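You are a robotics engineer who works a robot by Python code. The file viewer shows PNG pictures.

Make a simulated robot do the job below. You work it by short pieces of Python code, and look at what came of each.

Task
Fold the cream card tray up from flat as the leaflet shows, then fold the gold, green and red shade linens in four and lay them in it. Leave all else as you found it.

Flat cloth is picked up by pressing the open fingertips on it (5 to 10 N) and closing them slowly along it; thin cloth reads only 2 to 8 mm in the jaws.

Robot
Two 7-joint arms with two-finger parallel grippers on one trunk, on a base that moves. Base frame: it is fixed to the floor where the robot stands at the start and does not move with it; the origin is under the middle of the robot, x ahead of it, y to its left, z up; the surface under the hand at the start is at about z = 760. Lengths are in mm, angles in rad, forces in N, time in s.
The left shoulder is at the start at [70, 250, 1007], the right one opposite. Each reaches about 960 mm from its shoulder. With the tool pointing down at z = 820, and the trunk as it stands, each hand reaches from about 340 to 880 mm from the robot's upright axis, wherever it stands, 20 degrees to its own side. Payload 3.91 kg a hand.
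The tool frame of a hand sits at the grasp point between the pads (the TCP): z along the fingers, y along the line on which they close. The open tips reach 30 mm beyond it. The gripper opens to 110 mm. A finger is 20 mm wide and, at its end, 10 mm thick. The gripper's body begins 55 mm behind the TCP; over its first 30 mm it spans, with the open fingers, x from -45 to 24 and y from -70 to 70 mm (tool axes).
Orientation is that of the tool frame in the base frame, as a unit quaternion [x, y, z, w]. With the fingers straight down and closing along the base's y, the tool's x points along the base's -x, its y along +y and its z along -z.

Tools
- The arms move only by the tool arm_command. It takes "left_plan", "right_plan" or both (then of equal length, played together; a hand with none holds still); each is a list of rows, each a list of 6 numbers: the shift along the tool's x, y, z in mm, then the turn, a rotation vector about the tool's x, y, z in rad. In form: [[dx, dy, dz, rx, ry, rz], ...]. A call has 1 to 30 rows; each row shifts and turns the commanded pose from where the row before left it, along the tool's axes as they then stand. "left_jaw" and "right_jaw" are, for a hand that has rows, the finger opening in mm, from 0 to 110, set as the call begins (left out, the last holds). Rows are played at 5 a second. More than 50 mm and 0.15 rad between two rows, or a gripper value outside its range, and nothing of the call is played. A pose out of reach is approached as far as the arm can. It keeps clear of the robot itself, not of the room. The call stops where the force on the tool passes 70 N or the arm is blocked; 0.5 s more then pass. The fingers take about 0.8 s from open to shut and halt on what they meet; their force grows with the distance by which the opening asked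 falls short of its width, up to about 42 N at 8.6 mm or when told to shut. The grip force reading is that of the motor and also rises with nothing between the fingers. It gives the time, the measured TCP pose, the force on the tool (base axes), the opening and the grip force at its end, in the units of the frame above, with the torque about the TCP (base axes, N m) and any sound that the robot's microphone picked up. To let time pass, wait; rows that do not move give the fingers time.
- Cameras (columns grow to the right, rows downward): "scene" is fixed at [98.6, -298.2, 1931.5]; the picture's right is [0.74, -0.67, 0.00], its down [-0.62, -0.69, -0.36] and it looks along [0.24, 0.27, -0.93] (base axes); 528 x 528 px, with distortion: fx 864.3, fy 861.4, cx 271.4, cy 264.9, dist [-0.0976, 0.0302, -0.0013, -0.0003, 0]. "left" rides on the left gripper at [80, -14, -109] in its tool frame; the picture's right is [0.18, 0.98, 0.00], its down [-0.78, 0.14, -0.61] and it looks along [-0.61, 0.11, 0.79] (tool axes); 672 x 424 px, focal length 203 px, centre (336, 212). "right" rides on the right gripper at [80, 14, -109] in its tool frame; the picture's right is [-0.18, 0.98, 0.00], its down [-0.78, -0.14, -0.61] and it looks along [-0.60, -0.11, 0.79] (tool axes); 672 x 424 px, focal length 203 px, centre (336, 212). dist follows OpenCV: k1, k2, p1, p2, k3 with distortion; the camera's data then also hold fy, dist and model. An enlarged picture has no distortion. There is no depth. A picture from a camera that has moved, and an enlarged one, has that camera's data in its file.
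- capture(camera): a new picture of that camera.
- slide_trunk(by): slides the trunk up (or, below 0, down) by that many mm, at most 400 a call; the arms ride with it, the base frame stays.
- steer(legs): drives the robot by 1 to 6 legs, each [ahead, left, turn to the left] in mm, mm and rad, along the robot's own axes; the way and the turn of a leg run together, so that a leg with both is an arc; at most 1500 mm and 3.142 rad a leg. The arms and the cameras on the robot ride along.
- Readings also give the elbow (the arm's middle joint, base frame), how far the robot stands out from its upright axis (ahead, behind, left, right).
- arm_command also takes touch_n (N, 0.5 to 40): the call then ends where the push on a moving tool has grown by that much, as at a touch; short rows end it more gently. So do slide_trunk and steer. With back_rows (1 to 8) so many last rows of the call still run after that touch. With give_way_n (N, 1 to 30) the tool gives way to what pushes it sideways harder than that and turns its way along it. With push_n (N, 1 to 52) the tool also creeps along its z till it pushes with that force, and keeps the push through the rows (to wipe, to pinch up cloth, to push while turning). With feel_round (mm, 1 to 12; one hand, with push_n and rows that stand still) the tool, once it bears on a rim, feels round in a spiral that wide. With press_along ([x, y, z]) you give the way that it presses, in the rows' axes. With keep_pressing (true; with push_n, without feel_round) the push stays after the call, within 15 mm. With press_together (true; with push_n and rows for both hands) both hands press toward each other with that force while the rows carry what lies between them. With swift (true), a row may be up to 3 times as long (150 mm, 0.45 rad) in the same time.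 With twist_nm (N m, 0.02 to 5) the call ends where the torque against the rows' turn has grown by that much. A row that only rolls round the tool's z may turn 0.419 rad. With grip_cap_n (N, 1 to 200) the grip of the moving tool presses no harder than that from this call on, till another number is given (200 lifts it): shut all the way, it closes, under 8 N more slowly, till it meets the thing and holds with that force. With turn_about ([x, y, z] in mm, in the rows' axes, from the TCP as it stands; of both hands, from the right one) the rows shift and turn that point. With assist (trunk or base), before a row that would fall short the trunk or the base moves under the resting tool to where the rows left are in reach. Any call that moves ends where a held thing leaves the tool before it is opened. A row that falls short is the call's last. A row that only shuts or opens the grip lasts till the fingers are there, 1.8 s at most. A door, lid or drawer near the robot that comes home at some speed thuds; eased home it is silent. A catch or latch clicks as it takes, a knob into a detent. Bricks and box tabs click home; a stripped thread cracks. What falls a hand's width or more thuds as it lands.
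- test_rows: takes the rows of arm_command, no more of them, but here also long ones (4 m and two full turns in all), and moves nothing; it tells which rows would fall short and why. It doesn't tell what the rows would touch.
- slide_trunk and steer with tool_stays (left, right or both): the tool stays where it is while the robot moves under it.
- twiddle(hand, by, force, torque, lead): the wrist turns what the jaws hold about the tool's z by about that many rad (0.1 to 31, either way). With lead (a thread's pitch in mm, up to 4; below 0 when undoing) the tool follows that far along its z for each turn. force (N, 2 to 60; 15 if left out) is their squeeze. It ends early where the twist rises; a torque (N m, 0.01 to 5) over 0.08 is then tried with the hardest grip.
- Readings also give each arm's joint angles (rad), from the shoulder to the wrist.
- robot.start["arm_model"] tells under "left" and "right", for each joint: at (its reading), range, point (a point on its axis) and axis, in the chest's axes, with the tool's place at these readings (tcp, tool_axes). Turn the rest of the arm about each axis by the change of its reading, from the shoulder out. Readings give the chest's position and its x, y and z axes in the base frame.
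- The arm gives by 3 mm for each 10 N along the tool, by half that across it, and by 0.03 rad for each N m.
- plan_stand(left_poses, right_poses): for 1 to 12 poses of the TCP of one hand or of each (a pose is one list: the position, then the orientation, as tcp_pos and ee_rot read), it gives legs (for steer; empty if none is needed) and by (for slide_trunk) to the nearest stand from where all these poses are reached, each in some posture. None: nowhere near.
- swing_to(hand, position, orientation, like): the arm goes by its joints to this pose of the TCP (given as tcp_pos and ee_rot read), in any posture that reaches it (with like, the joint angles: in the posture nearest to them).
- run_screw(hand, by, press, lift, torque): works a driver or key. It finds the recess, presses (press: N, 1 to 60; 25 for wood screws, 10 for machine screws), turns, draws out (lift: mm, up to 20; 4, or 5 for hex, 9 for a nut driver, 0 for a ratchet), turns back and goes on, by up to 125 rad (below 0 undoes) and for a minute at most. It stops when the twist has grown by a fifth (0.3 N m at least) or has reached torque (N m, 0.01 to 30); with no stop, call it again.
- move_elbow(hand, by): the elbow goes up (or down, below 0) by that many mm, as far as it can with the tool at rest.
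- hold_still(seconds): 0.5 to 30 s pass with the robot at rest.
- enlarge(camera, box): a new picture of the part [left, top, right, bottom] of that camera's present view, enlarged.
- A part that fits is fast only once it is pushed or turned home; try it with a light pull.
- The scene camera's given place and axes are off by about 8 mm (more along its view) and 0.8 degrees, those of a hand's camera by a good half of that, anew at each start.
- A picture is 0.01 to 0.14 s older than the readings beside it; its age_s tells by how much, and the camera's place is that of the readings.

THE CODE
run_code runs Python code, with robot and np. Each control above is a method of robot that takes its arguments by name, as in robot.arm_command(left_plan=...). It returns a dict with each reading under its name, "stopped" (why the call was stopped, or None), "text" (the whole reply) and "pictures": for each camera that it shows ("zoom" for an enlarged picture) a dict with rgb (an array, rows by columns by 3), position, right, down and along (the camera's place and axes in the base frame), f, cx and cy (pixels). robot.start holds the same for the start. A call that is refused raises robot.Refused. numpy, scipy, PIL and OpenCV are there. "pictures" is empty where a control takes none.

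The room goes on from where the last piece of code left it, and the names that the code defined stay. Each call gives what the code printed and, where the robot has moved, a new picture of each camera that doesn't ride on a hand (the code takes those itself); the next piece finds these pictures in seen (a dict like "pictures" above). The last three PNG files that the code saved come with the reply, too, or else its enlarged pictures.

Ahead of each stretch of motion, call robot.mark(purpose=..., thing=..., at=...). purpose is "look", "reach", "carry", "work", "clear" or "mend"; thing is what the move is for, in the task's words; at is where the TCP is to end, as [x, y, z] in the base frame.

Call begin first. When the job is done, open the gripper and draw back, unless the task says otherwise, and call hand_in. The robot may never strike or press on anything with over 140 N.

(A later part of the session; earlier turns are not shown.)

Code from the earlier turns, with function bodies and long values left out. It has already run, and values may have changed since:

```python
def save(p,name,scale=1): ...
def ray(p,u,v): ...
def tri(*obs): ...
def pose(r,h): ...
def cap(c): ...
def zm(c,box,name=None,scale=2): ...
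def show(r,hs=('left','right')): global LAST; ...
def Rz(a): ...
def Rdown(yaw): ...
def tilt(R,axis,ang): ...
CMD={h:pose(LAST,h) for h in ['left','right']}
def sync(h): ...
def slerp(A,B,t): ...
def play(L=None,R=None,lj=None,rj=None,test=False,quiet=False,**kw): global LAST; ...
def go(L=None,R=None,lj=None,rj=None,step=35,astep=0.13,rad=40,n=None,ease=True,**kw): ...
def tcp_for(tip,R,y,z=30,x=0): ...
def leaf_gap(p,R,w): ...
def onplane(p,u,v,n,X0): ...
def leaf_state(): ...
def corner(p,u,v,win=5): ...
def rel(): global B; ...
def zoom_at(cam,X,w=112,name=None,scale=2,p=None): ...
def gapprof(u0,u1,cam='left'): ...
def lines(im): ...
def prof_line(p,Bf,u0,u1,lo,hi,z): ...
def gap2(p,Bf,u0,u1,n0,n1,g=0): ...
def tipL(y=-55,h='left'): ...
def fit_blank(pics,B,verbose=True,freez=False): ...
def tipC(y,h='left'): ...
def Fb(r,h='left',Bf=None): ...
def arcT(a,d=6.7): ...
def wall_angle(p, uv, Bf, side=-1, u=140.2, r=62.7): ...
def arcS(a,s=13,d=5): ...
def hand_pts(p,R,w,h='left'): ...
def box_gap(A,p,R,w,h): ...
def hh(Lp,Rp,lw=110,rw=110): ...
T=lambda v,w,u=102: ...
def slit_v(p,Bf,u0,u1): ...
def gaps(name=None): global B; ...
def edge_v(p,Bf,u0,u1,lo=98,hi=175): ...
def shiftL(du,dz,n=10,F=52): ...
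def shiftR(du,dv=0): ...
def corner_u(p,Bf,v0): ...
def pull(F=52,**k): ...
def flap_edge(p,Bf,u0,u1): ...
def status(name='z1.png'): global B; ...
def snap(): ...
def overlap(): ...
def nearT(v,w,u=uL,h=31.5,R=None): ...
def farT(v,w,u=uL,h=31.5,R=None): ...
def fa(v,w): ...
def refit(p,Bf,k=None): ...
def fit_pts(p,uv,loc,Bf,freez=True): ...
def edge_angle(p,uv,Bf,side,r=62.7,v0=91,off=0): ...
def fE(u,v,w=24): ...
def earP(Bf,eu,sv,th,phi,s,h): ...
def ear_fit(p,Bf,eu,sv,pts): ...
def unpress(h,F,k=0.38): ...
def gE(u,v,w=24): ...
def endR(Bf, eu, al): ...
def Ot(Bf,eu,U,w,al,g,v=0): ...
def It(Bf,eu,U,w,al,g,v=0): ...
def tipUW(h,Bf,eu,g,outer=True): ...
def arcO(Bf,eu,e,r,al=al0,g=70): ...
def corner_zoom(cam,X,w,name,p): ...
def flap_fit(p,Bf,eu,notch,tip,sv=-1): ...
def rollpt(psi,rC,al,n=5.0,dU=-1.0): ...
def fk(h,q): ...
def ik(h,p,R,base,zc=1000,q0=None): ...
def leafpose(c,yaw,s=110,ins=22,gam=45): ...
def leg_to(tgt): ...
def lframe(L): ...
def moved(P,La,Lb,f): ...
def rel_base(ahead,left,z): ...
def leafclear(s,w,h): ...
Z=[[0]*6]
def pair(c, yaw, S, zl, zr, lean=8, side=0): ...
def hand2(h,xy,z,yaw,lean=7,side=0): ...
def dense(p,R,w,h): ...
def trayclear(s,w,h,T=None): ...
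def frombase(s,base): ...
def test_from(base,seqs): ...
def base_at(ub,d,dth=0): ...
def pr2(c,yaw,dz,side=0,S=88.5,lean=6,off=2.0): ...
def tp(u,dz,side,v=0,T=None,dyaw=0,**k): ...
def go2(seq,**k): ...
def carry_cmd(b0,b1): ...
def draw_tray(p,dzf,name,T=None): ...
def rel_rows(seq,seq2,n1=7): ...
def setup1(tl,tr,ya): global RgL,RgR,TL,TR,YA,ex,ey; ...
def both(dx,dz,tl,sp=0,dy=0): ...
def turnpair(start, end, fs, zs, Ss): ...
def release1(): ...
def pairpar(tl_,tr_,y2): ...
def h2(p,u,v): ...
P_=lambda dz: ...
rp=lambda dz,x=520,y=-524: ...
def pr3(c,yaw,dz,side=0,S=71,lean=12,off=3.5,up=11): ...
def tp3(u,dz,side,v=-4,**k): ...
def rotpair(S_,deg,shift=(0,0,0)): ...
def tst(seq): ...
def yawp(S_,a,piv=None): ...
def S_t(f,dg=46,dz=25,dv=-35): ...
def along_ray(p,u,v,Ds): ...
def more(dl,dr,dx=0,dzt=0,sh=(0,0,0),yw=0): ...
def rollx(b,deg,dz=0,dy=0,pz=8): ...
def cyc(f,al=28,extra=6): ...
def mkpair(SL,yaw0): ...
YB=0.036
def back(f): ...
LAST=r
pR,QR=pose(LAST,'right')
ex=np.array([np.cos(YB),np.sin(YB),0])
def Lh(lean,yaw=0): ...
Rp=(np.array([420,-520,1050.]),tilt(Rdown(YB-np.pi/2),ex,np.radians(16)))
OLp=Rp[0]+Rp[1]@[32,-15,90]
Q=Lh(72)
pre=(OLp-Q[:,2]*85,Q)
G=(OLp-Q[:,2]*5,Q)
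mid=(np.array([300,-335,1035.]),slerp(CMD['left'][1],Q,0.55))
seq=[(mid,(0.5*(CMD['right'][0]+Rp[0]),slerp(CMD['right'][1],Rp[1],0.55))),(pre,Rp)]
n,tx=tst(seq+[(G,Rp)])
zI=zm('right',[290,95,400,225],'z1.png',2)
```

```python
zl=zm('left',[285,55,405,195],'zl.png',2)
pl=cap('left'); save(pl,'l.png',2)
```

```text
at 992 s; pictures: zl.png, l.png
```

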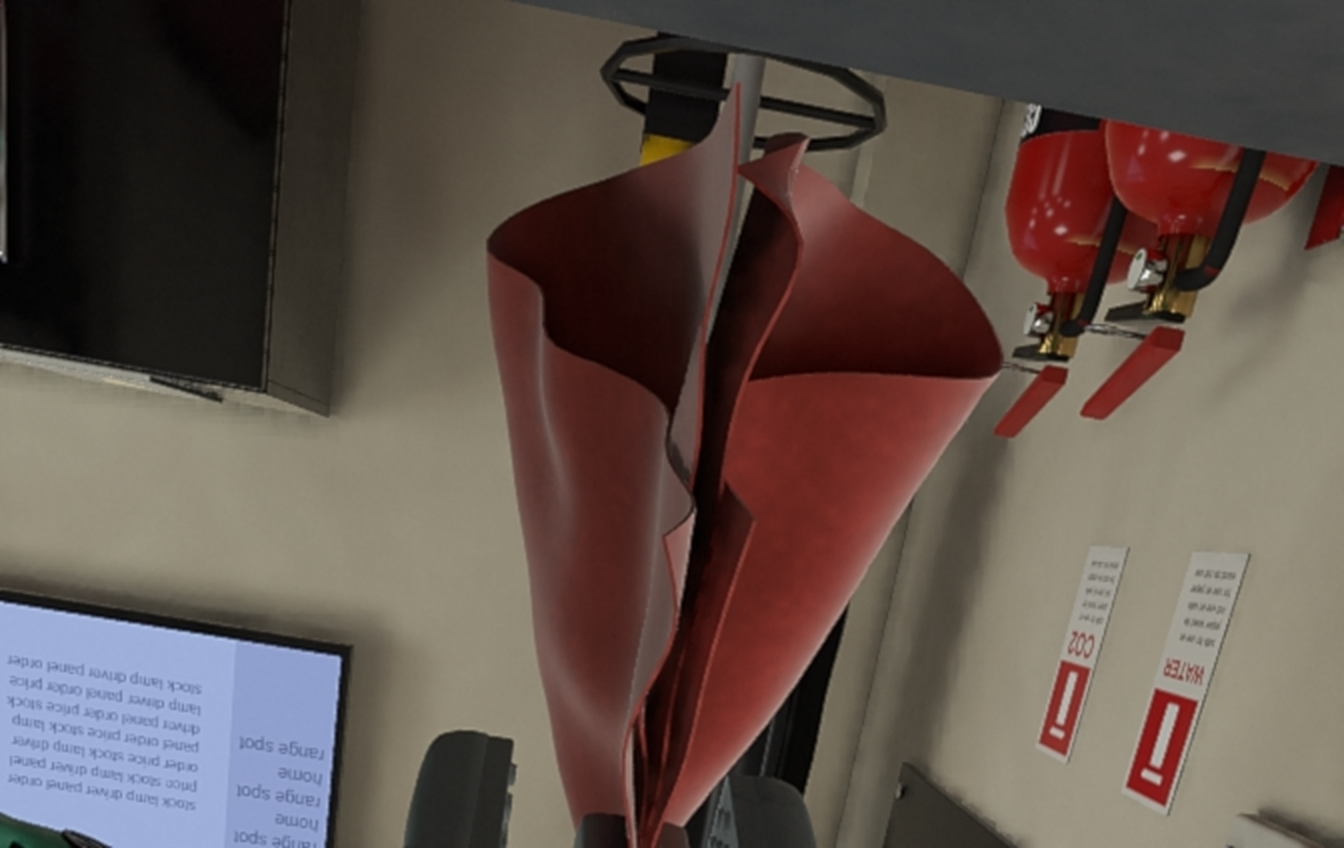

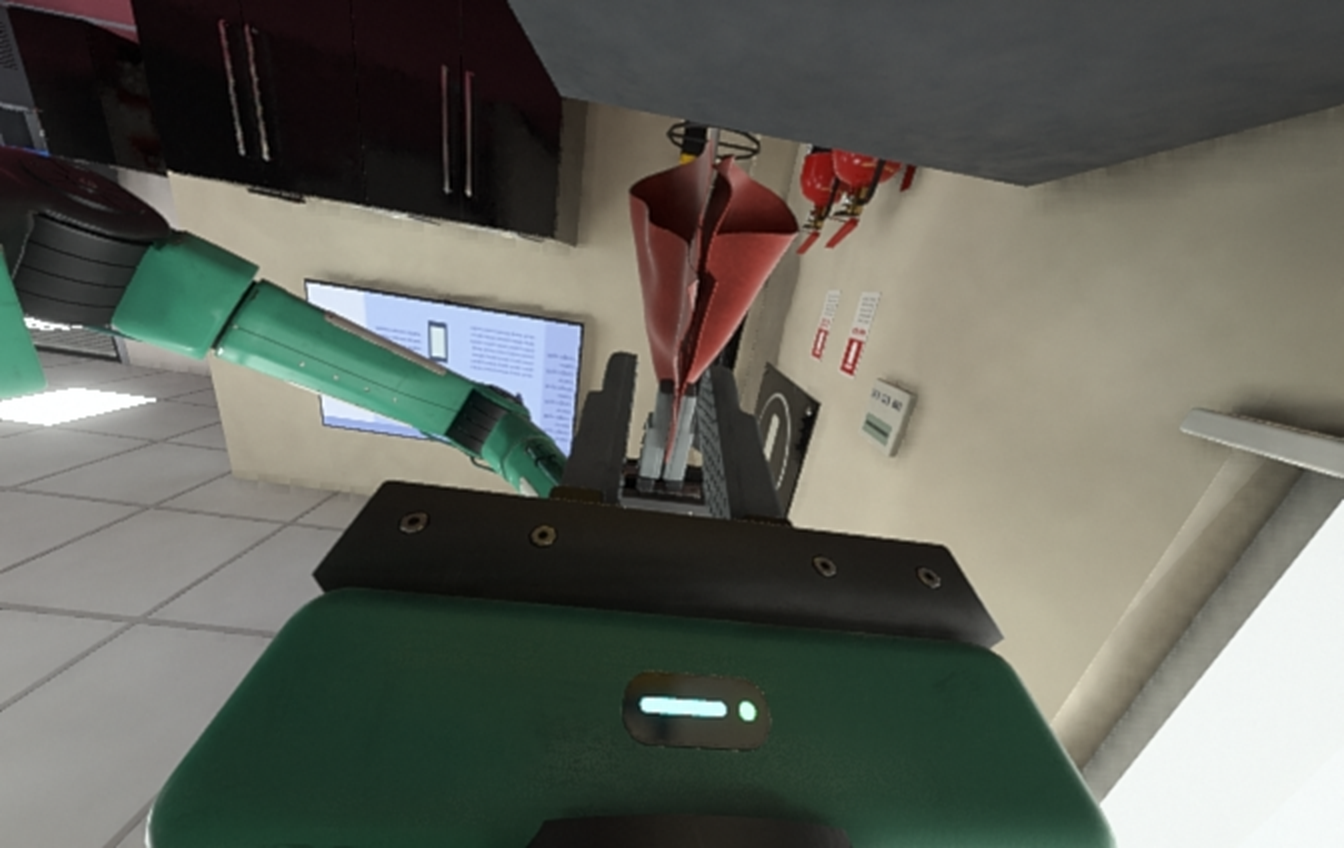

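```python
pL,QL=pose(LAST,'left'); pR,QR=pose(LAST,'right')
PT_={}
for n,a,b in [('OL',(492,108),(665,535)),('OLhem',(521,140),(679,612)),('OLside1',(521,140),(694,508)),('OLside2',(488,228),(668,425)),('OLbulge?',(488,228),(625,745)),('OR',(614,175),(753,518)),('OR2',(614,175),(725,485)),('IL',(543,160),(738,85)),('IR',(571,241),(740,168)),('IR2',(626,201),(805,138)),('crest',(557,657),None)]:
    if b is None: X,e=tri(h2(zI,*a),h2(pl,668,462))
    else: X,e=tri(h2(zI,*a),h2(zl,*b))
    PT_[n]=X; print(n,X.round(),'L tool',(QL.T@(X-pL)).round(),'R tool',(QR.T@(X-pR)).round(),e)
```

```text
OL [ 407. -453.  953.] L tool [22.  4. 80.] R tool [ 38. -11. 112.] [0.3, 0.3]
OLhem [ 412. -459.  964.] L tool [ 9.  8. 82.] R tool [ 36.  -7. 100.] [0.4, 0.4]
OLside1 [ 411. -457.  948.] L tool [24.  7. 85.] R tool [ 33.  -8. 116.] [0.9, 0.9]
OLside2 [ 404. -469.  937.] L tool [ 32.  -0. 100.] R tool [ 19. -15. 124.] [2.9, 2.9]
OLbulge? [ 408. -470.  989.] L tool [-18.   4.  85.] R tool [ 32. -10.  73.] [0.3, 0.3]
OR [ 423. -465.  948.] L tool [22. 19. 93.] R tool [ 25.   4. 114.] [0.5, 0.5]
OR2 [ 420. -465.  944.] L tool [26. 16. 94.] R tool [ 24.   2. 118.] [3.1, 3.1]
IL [ 407. -458.  892.] L tool [ 78.   4. 103.] R tool [ 17. -11. 169.] [0.1, 0.1]
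IR [ 411. -473.  898.] L tool [ 67.   7. 116.] R tool [  4.  -7. 159.] [0.2, 0.2]
IR2 [ 421. -468.  894.] L tool [ 73.  17. 112.] R tool [  7.   3. 165.] [1.4, 1.4]
crest [ 419. -505. 1067.] L tool [-103.   14.   94.] R tool [ 19.  -1. -11.] [0.9, 0.9]
at 992 s; pictures: none, as the robot has not moved
```

```python
pL,QL=CMD['left']; P0L=(pL.copy(),QL.copy())
G=(pL+QL@[9,1,58],QL); print(hh(G,CMD['right'],26,3))
robot.mark(purpose='mend',thing='red linen: take one corner',at=[float(x) for x in G[0]])
r=go(L=[G],step=25)
zI=zm('right',[280,85,400,205],'z1.png',2)
zl=zm('left',[280,110,400,250],'zl.png',2)
```

```text
62
t 993.5 stopped None
  left pos [403.2, -436.0, 972.8] F [0.2, -1.3, 0.2] T [0.05, -0.05, 0.04] w 25.6 gf 0.1 q [1.484, 0.653, -1.382, 1.73, 2.34, -0.674, -0.866]
  {"left joints allow a turn about the tool's z of": [2.269, -4.189]}
  err left [0.22 0.53 0.71] 0.0043
at 993 s; pictures: scene, z1.png, zl.png
```

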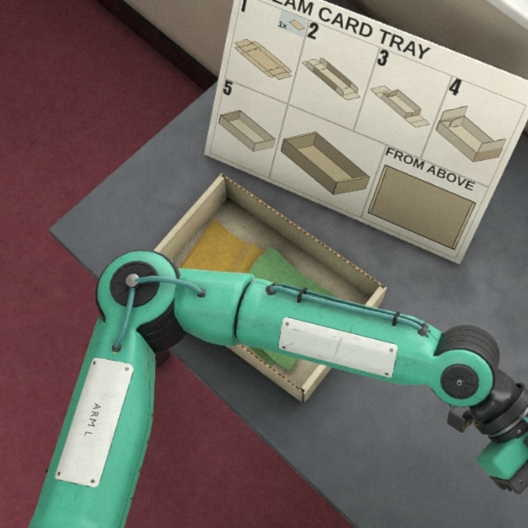

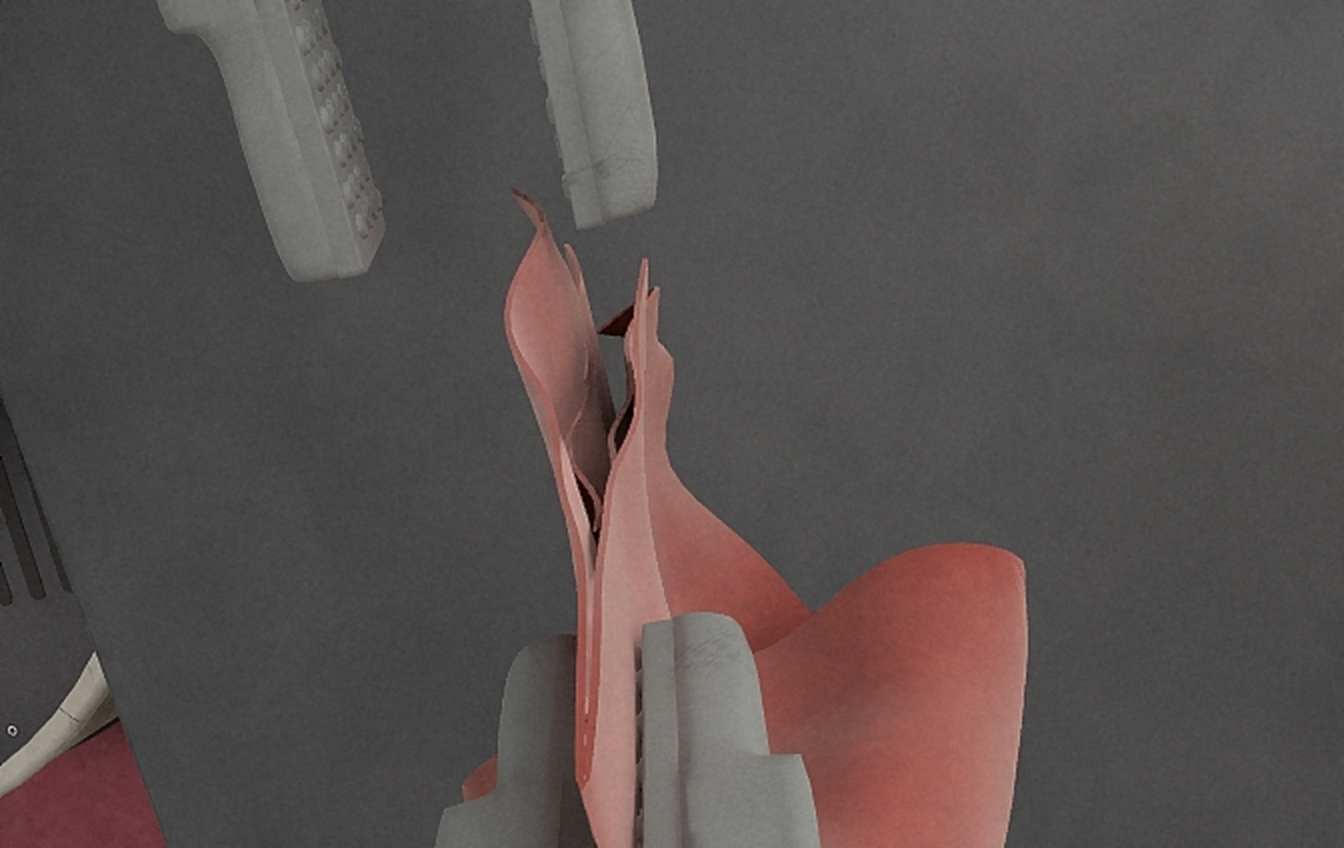

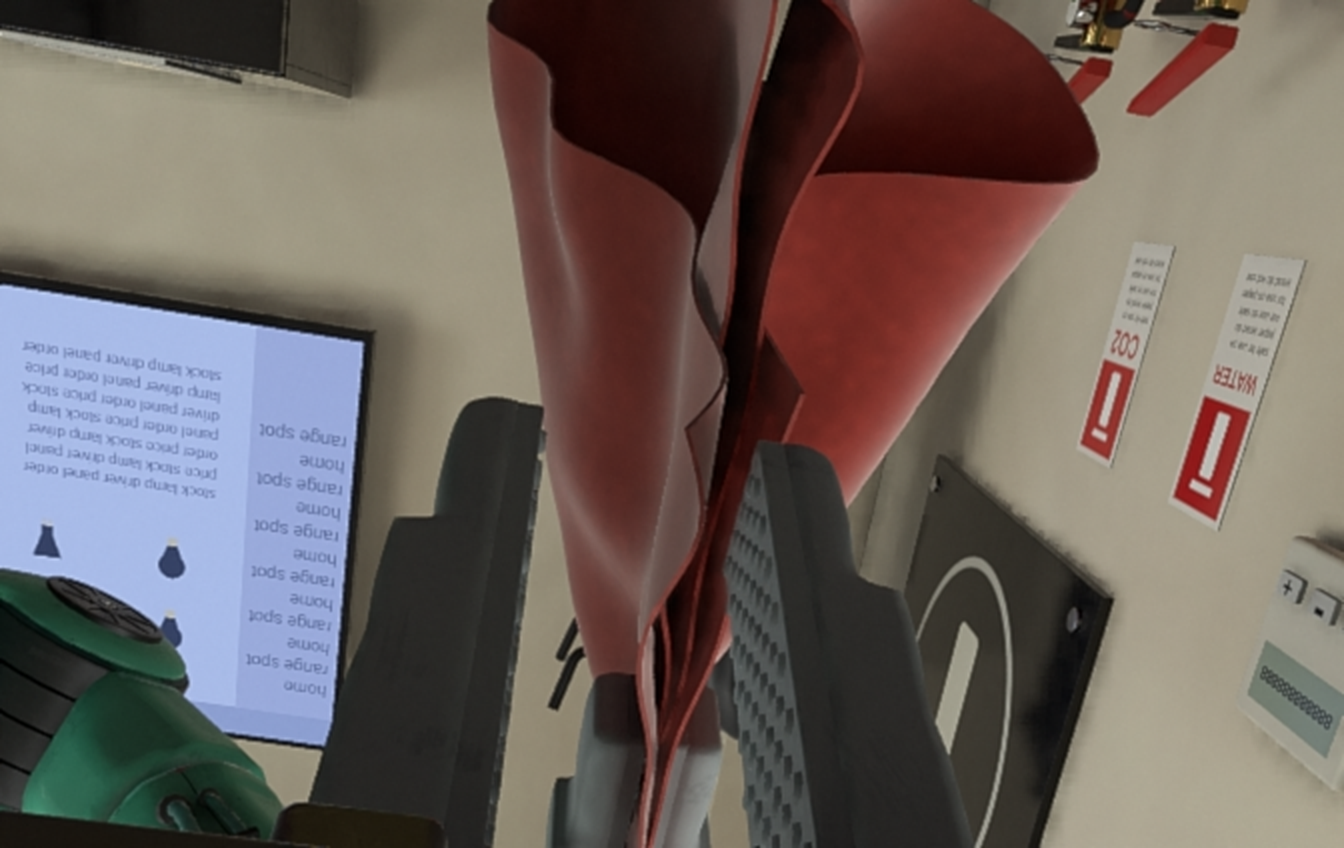

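```python
pL,QL=CMD['left']
W=[(pL+QL@d,QL) for d in ([0,-2,3],[0,-8,6],[0,-11,11],[0,-12,17])]
r=play(L=W,quiet=True)
r=robot.arm_command(left_plan=Z*2,left_jaw=0); LAST=r; show(r,('left',))
zI=zm('right',[280,75,400,195],'z1.png',2)
zl=zm('left',[280,110,400,250],'zl.png',2)
```

```text
t 996.5 stopped None
  left pos [391.9, -453.0, 967.5] F [0.8, -1.7, 0.6] T [-0.04, -0.04, 0.05] w 1.8 gf 21.1 q [1.489, 0.635, -1.405, 1.758, 2.327, -0.628, -0.846]
  {'left_mean force': [0.64, -1.48, 0.34], 'right_mean force': [-0.27, 0.45, -1.64], "left joints allow a turn about the tool's z of": [2.443, -4.189]}
at 996 s; pictures: scene, z1.png, zl.png
```

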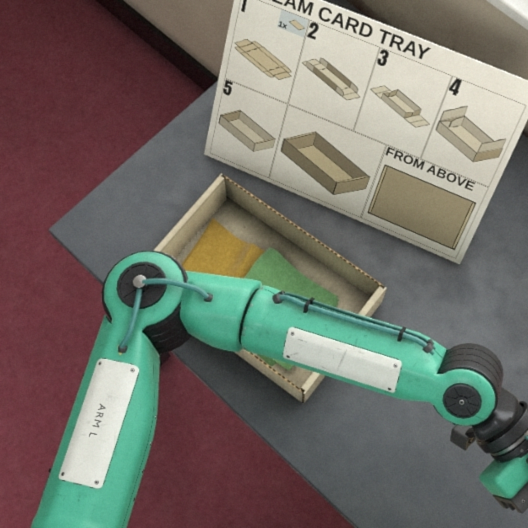

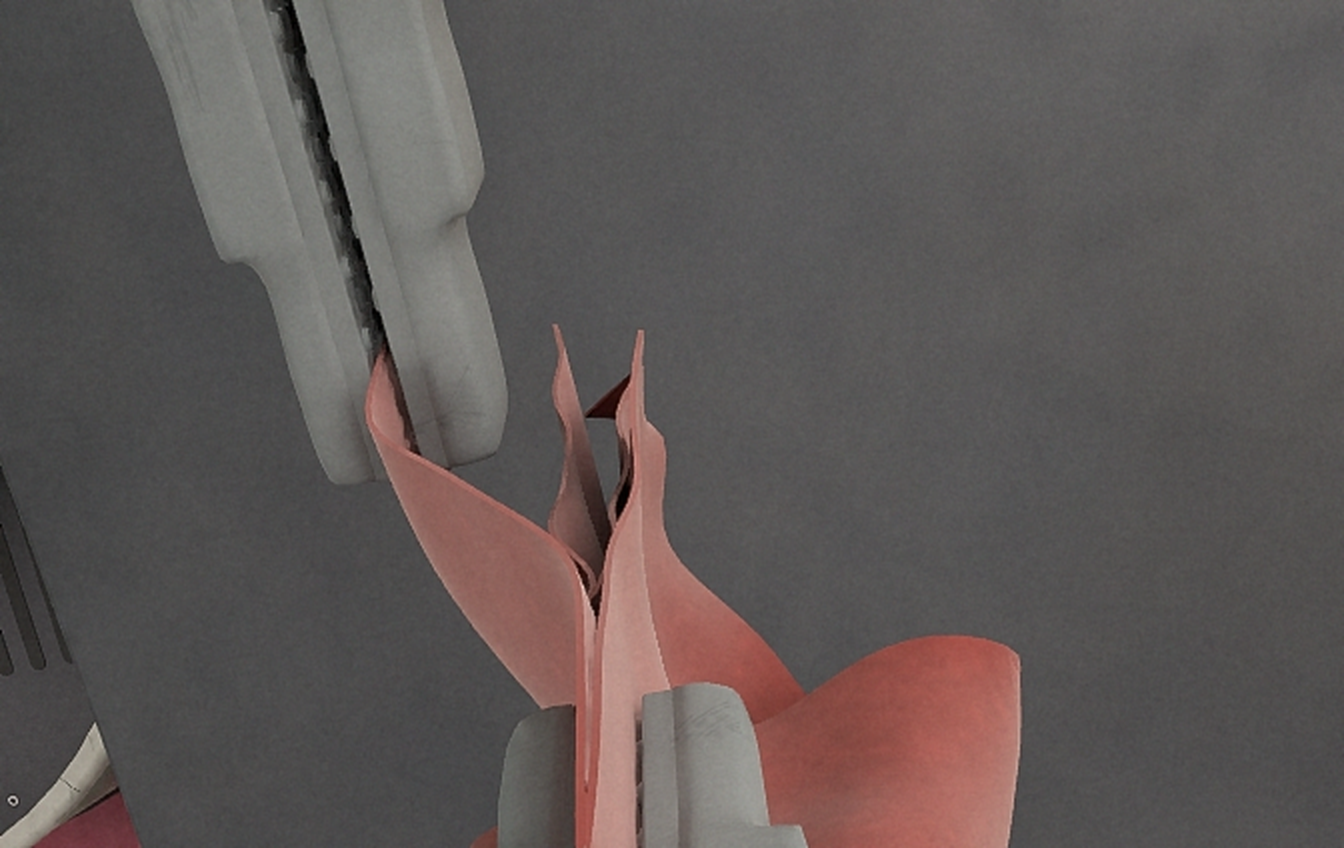

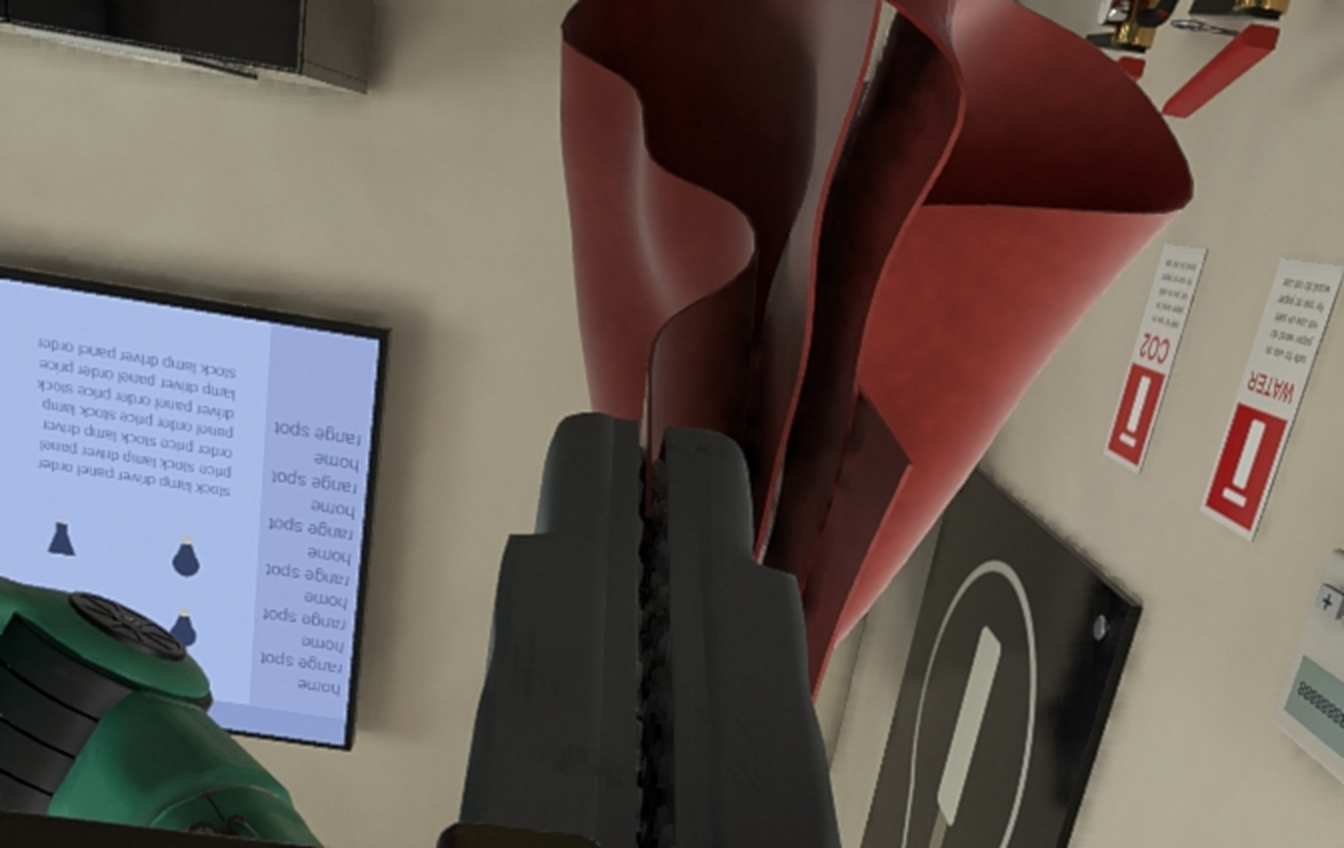

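```python
def Rh_(lean,yaw=0): return Rz(yaw)@tilt(Rdown(YB-np.pi/2),ex,np.radians(lean))
def tipP(t,Q): return (np.array(t,float)-Q@[0,0,30],Q)
L0_,R0_=CMD['left'],CMD['right']
seq=[((L0_[0]+[0,4,12],Lh(68)),(R0_[0]+[0,-25,8],R0_[1])),
     (tipP((400,-440,1030),Lh(48)),(np.array([420,-610,1040.]),Rh_(30))),
     (tipP((412,-385,1118),Lh(16)),(np.array([415,-600,945.]),Rh_(60)))]
n,tx=tst(seq); print(n,tx,[hh(a,b,3,40) for a,b in seq],hand_pts(*seq[-1][1],40,'right')[:,2].min())
assert tx.startswith('every')
robot.mark(purpose='mend',thing='red linen: hang it open from one corner',at=[float(x) for x in seq[-1][0][0]])
r=go2(seq,rj=44)
robot.hold_still(seconds=1.0)
pl=cap('left'); pr=cap('right'); save(pl,'l.png',2); save(pr,'r.png',2)
```

```text
9 every row is in reach [73, 141, 244] 921.3397459621556
t 999.4 stopped None
  left pos [411.4, -376.5, 1147.3] F [0.0, -1.0, -0.4] T [0.12, -0.02, 0.03] w 1.8 gf 21.2 q [2.159, 0.374, -1.642, 1.278, 2.222, -1.625, -0.585]
  right pos [415.0, -599.1, 945.1] F [0.2, 0.2, -1.5] T [0.18, 0.04, 0.01] w 43.7 gf 0.0 q [1.714, 0.974, -1.676, 1.696, -0.579, 0.967, -1.155]
  {"left joints allow a turn about the tool's z of": [2.443, -3.84], "right joints allow a turn about the tool's z of": [4.712, -2.094]}
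  err left [-0.3   0.24  0.46] 0.0022
  err right [0.  0.9 0.1] 0.0027
at 1001 s; pictures: scene, l.png, r.png
```

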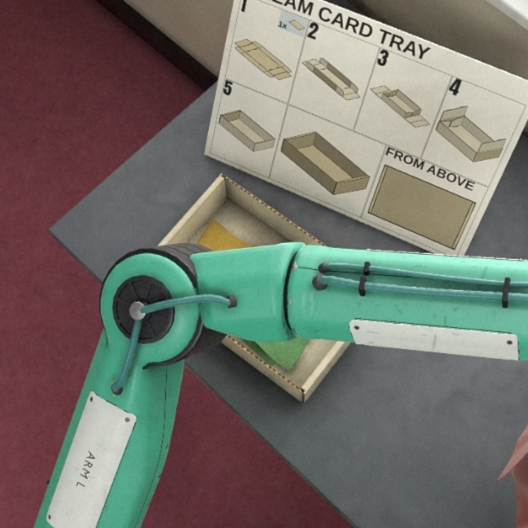

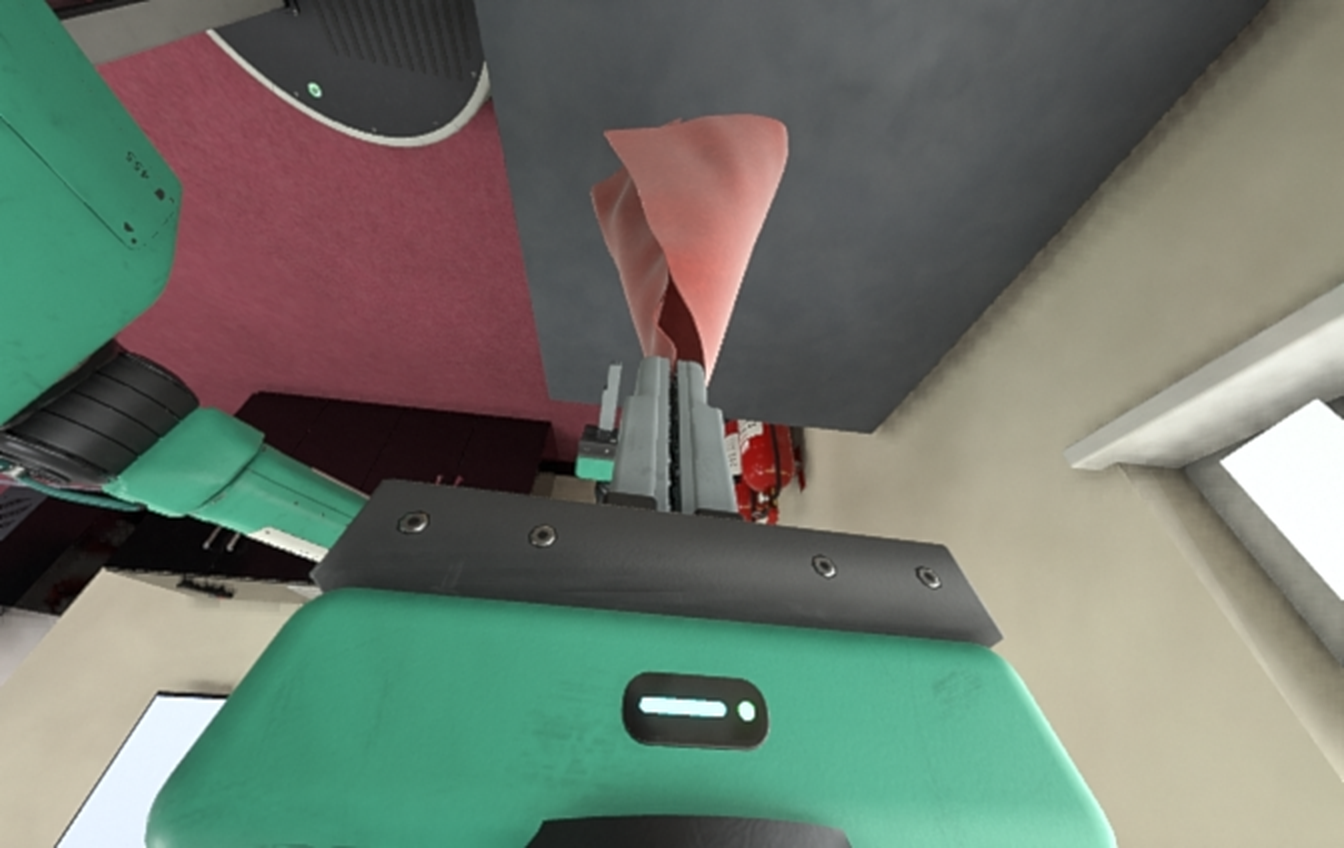

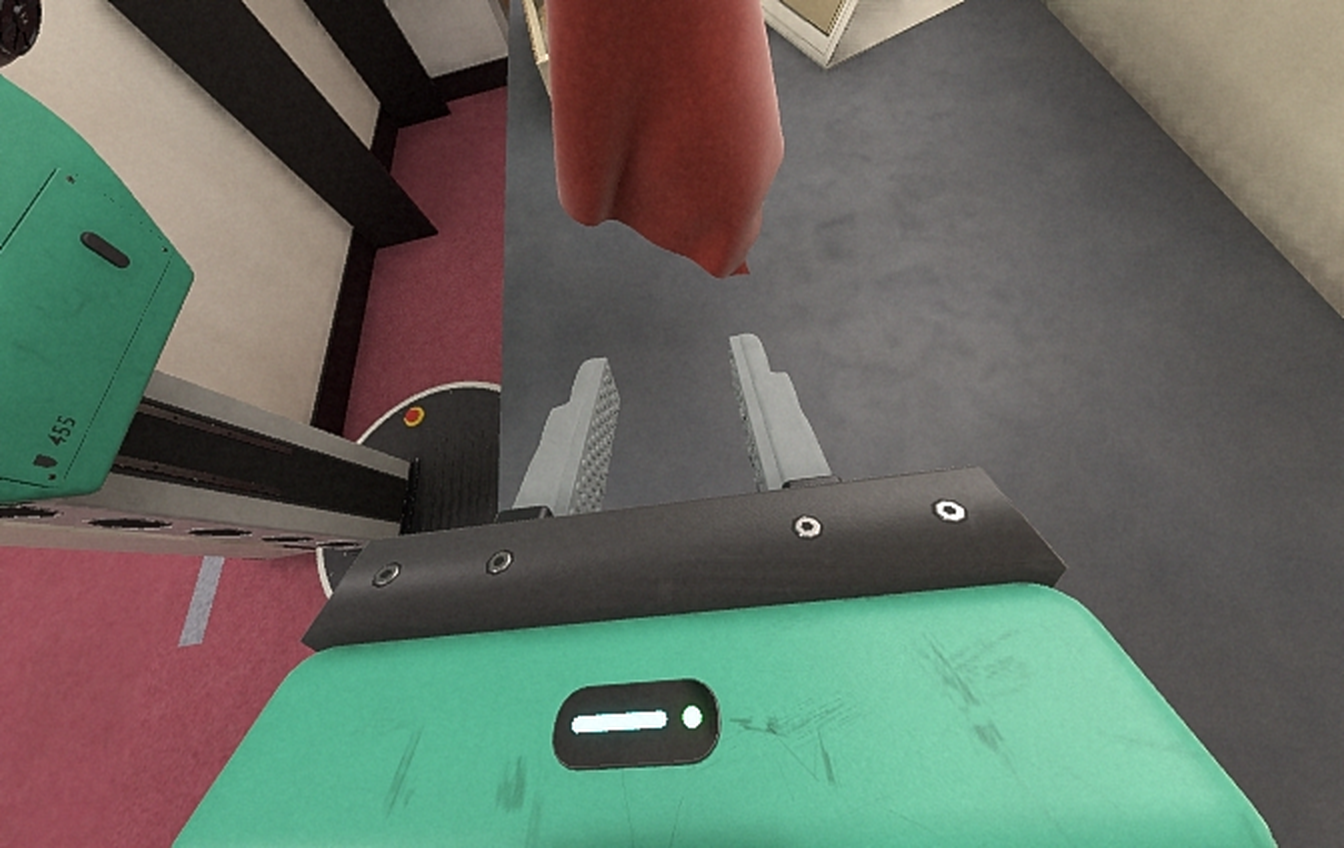

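```python
zl=zm('left',[270,40,420,200],'zl.png',2)
zs=zm('scene',[428,400,528,528],'zs.png',1)
zr=zm('right',[250,0,420,160],'z1.png',1)
```

```text
at 1004 s; pictures: zl.png, zs.png, z1.png
```

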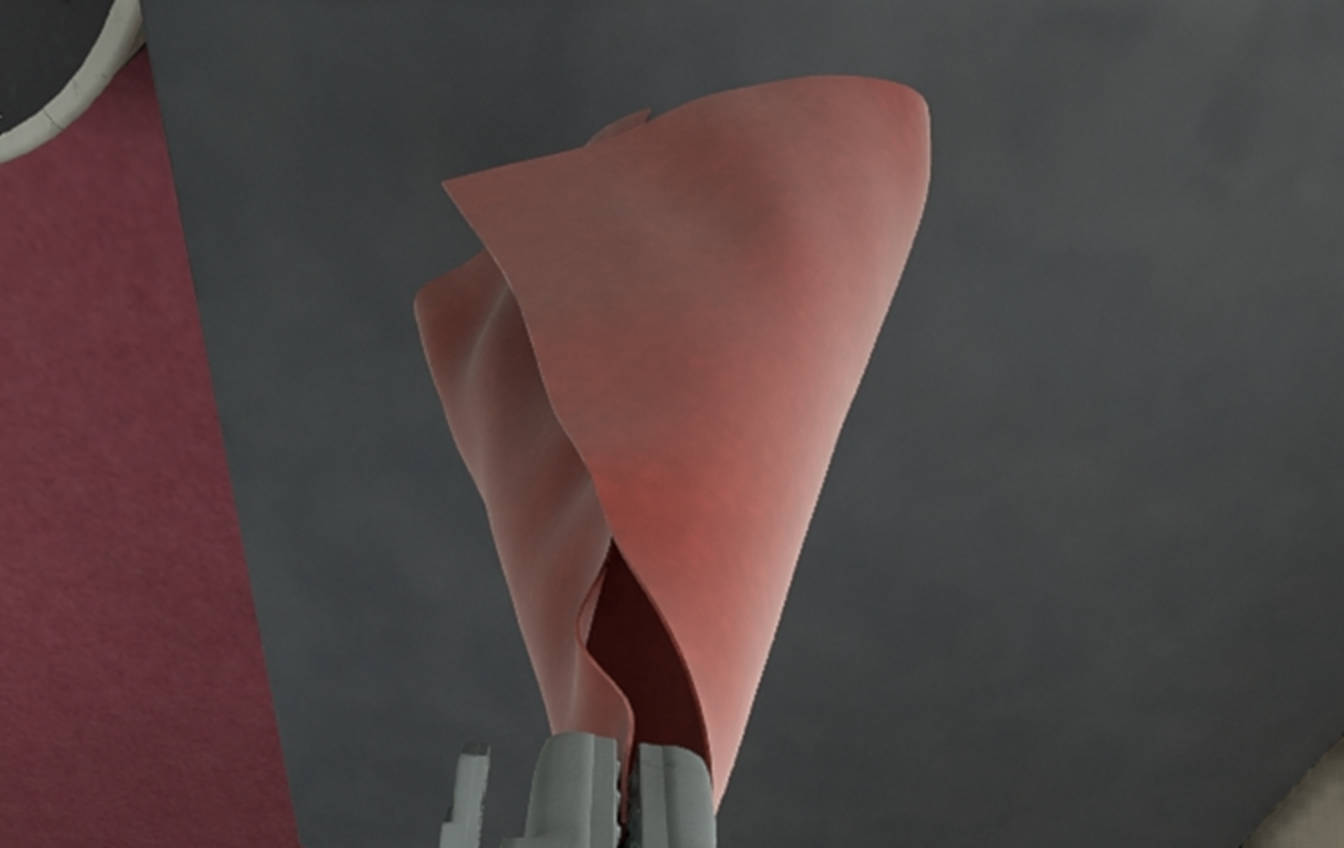

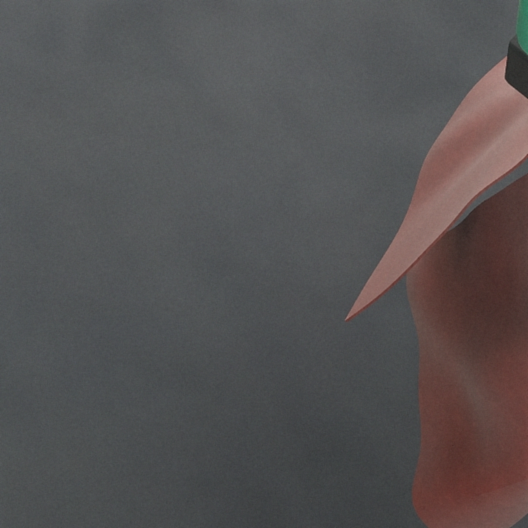

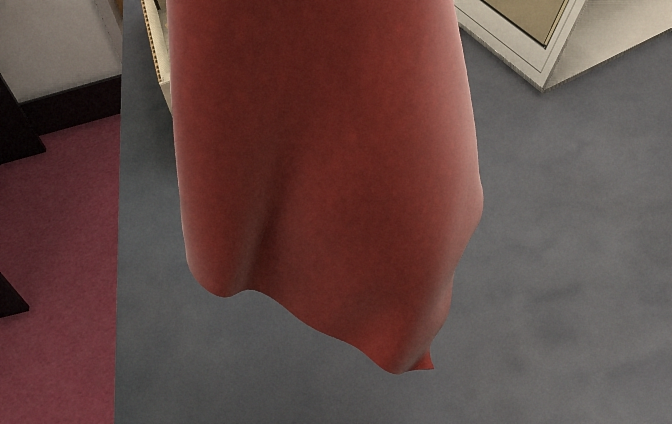

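```python
X,e=tri(h2(zl,442,183),(zs,345,321)); print('OR',X.round(),e,np.linalg.norm(X-(CMD['left'][0]+CMD['left'][1]@[0,0,30])).round())
def Lq(psi,lean): return Rz(np.radians(psi))@Lh(-lean)   # lean>0: toward the hem's side
wL=[tipP((425,-400,1121),Lq(-35,8)),tipP((435,-412,1124),Lq(-70,38)),tipP((440,-420,1126),Lq(-100,66))]
print(wL[-1][1][:,2].round(2),wL[-1][1][:,0].round(2))
n,tx=tst([(a,CMD['right']) for a in wL]); print(n,tx,[hh(a,CMD['right'],3,44) for a in wL])
assert tx.startswith('every')
robot.mark(purpose='mend',thing='red linen: unwind the next corner toward the right hand',at=[float(x) for x in wL[-1][0]])
r=go(L=wL,astep=0.14)
robot.hold_still(seconds=1.0)
pl=cap('left'); pr=cap('right'); save(pl,'l.png',2); save(pr,'r.png',2)
```

```text
OR [ 358. -369.  956.] [2.8, 2.8] 172.0
[ 0.9  -0.13 -0.41] [ 0.4  -0.06  0.91]
19 every row is in reach [186, 150, 178]
t 1007.8 stopped None
  left pos [413.1, -415.9, 1139.0] F [0.1, -0.6, 0.5] T [0.03, 0.06, 0.13] w 1.8 gf 20.9 q [2.304, 0.422, -1.805, 1.934, 1.051, -1.194, -1.593]
  {"left joints allow a turn about the tool's z of": [1.745, -5.934]}
  err left [0.24 0.32 0.8 ] 0.0031
at 1009 s; pictures: scene, l.png, r.png
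```

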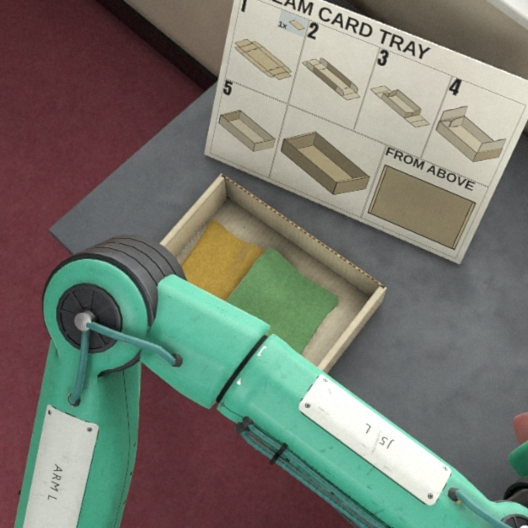

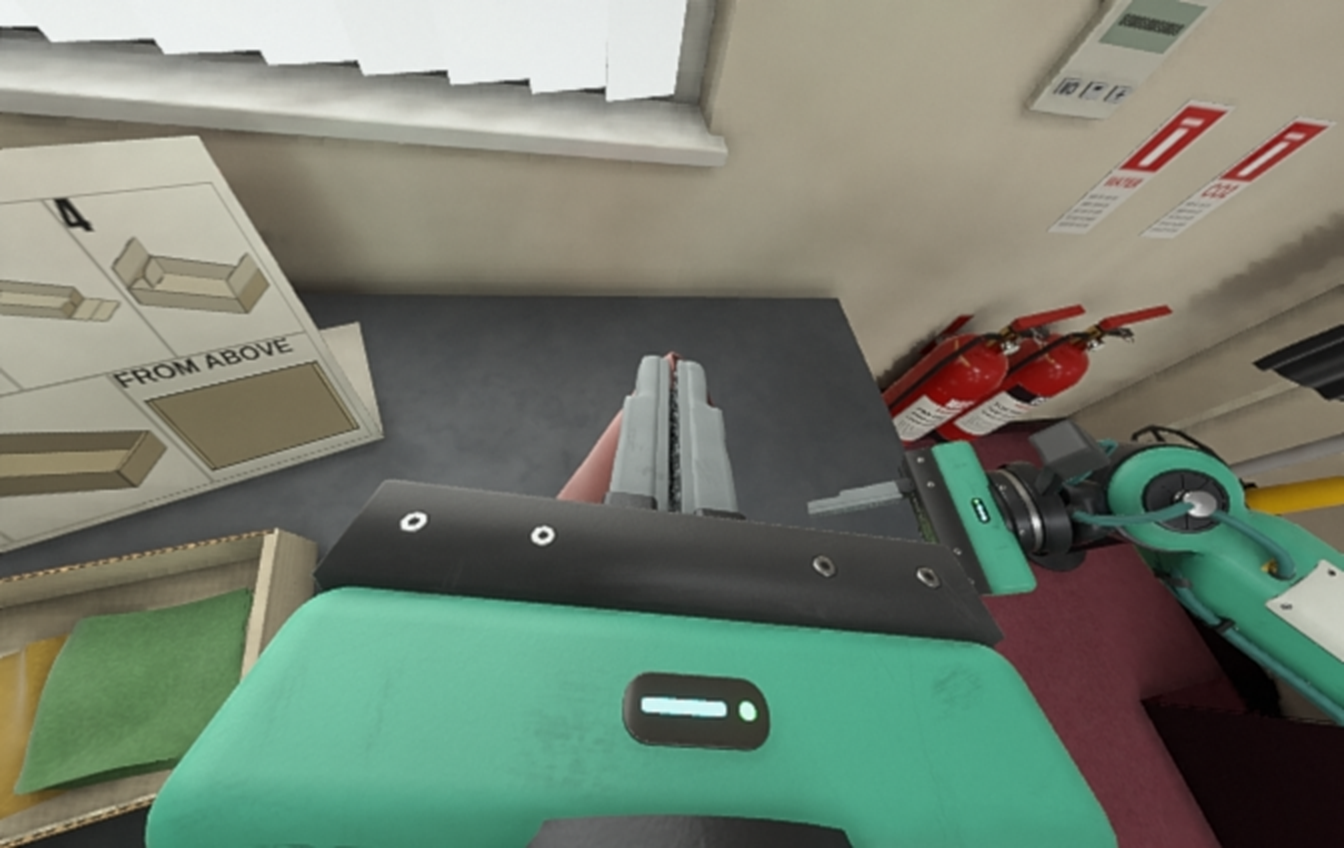

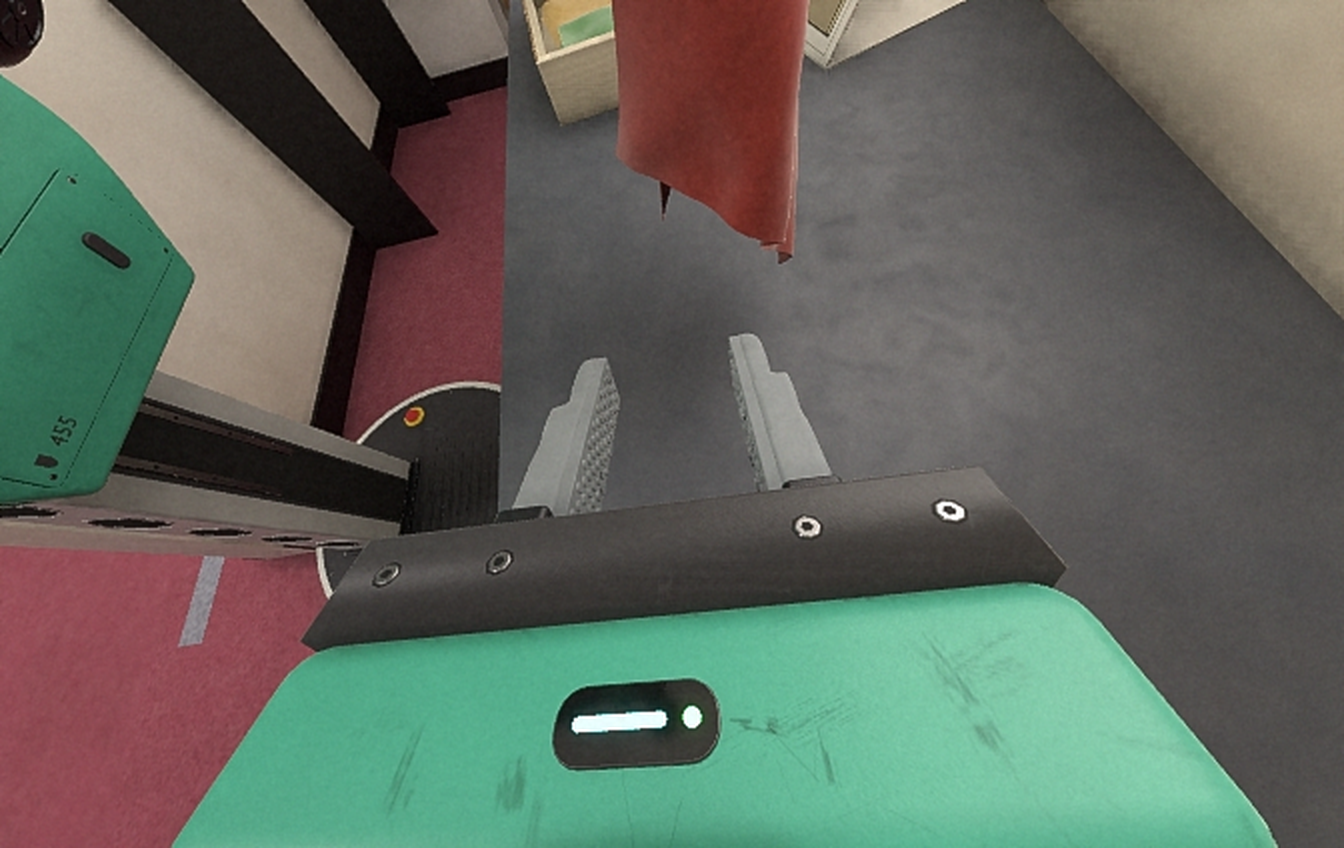

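```python
def ony(p,u,v,y):
    o_,d=ray(p,u,v); return o_+d*(y-o_[1])/d[1]
for n,uv in [('bottom',(782,262)),('tip',(663,218)),('near edge',(619,157)),('top near',(614,2)),('top far',(808,2)),('mid',(762,243))]:
    print(n,[ony(*h2(pr,*uv),y).round().tolist() for y in (-470,-440,-410,-380)])
zr=zm('right',[280,20,430,150],'z1.png',2)
zs=zm('scene',[448,380,528,480],'zs.png',1)
print(zr['position'])
```

```text
bottom [[477.0, -470.0, 864.0], [485.0, -440.0, 830.0], [493.0, -410.0, 797.0], [500.0, -380.0, 763.0]]
tip [[412.0, -470.0, 909.0], [408.0, -440.0, 884.0], [405.0, -410.0, 858.0], [402.0, -380.0, 832.0]]
near edge [[398.0, -470.0, 945.0], [392.0, -440.0, 925.0], [387.0, -410.0, 905.0], [381.0, -380.0, 885.0]]
top near [[410.0, -470.0, 996.0], [407.0, -440.0, 984.0], [404.0, -410.0, 973.0], [400.0, -380.0, 961.0]]
top far [[475.0, -470.0, 984.0], [482.0, -440.0, 971.0], [489.0, -410.0, 957.0], [496.0, -380.0, 944.0]]
mid [[464.0, -470.0, 881.0], [470.0, -440.0, 851.0], [476.0, -410.0, 820.0], [481.0, -380.0, 790.0]]
[ 431.01 -650.68 1065.7 ]
at 1012 s; pictures: z1.png, zs.png
```

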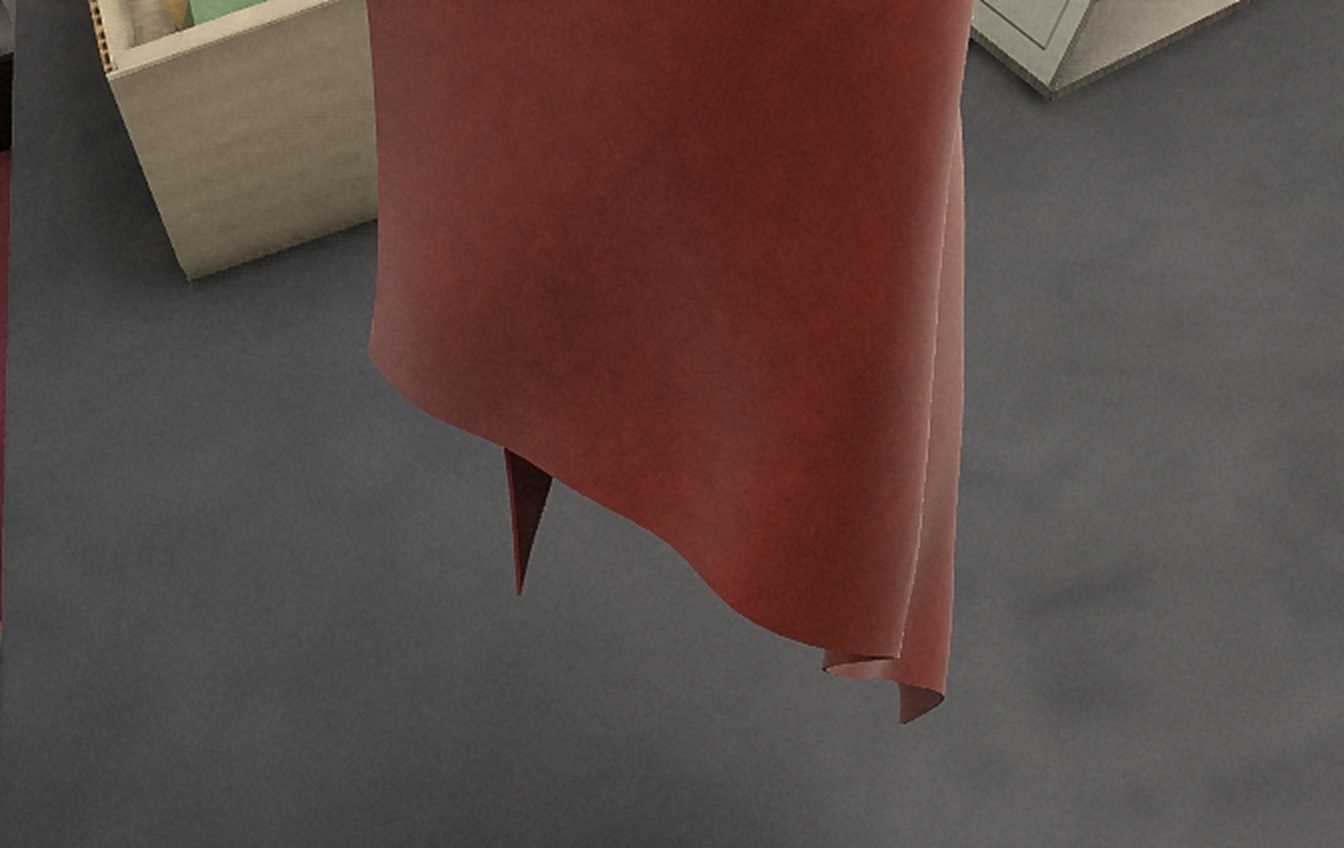

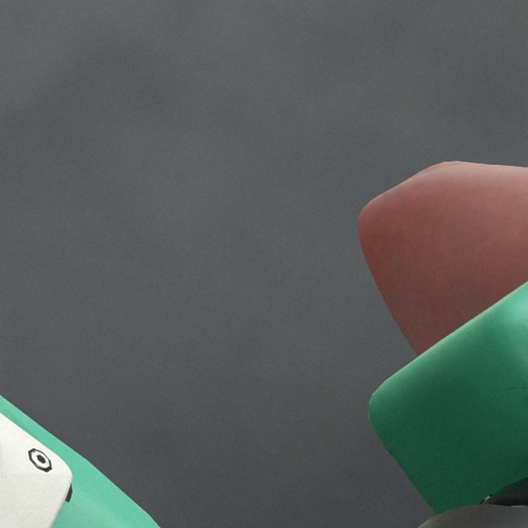

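```python
prA=cap('right'); zrA=zr
G=(np.array([318,-555,925.]),Rh_(72,np.radians(-42)))
n,tx=tst([(CMD['left'],G)]); print(n,tx,hh(CMD['left'],G,3,44),G[1][:,2].round(2))
assert tx.startswith('every')
robot.mark(purpose='look',thing='red linen: its next corner',at=[float(x) for x in G[0]])
r=go(R=[G])
pr=cap('right'); save(pr,'r.png',2)
zr=zm('right',[250,20,430,210],'z1.png',2)
```

```text
7 every row is in reach 154 [ 0.61  0.73 -0.31]
t 1015.6 stopped None
  right pos [318.0, -555.1, 925.5] F [-0.4, 0.1, -2.2] T [0.24, -0.19, -0.05] w 43.7 gf 0.0 q [2.321, 0.929, -2.524, 2.403, -0.33, -0.421, -1.0]
  {"right joints allow a turn about the tool's z of": [6.283, -2.094]}
  err right [ 0.  -0.1  0.5] 0.0034
at 1016 s; pictures: scene, r.png, z1.png
```

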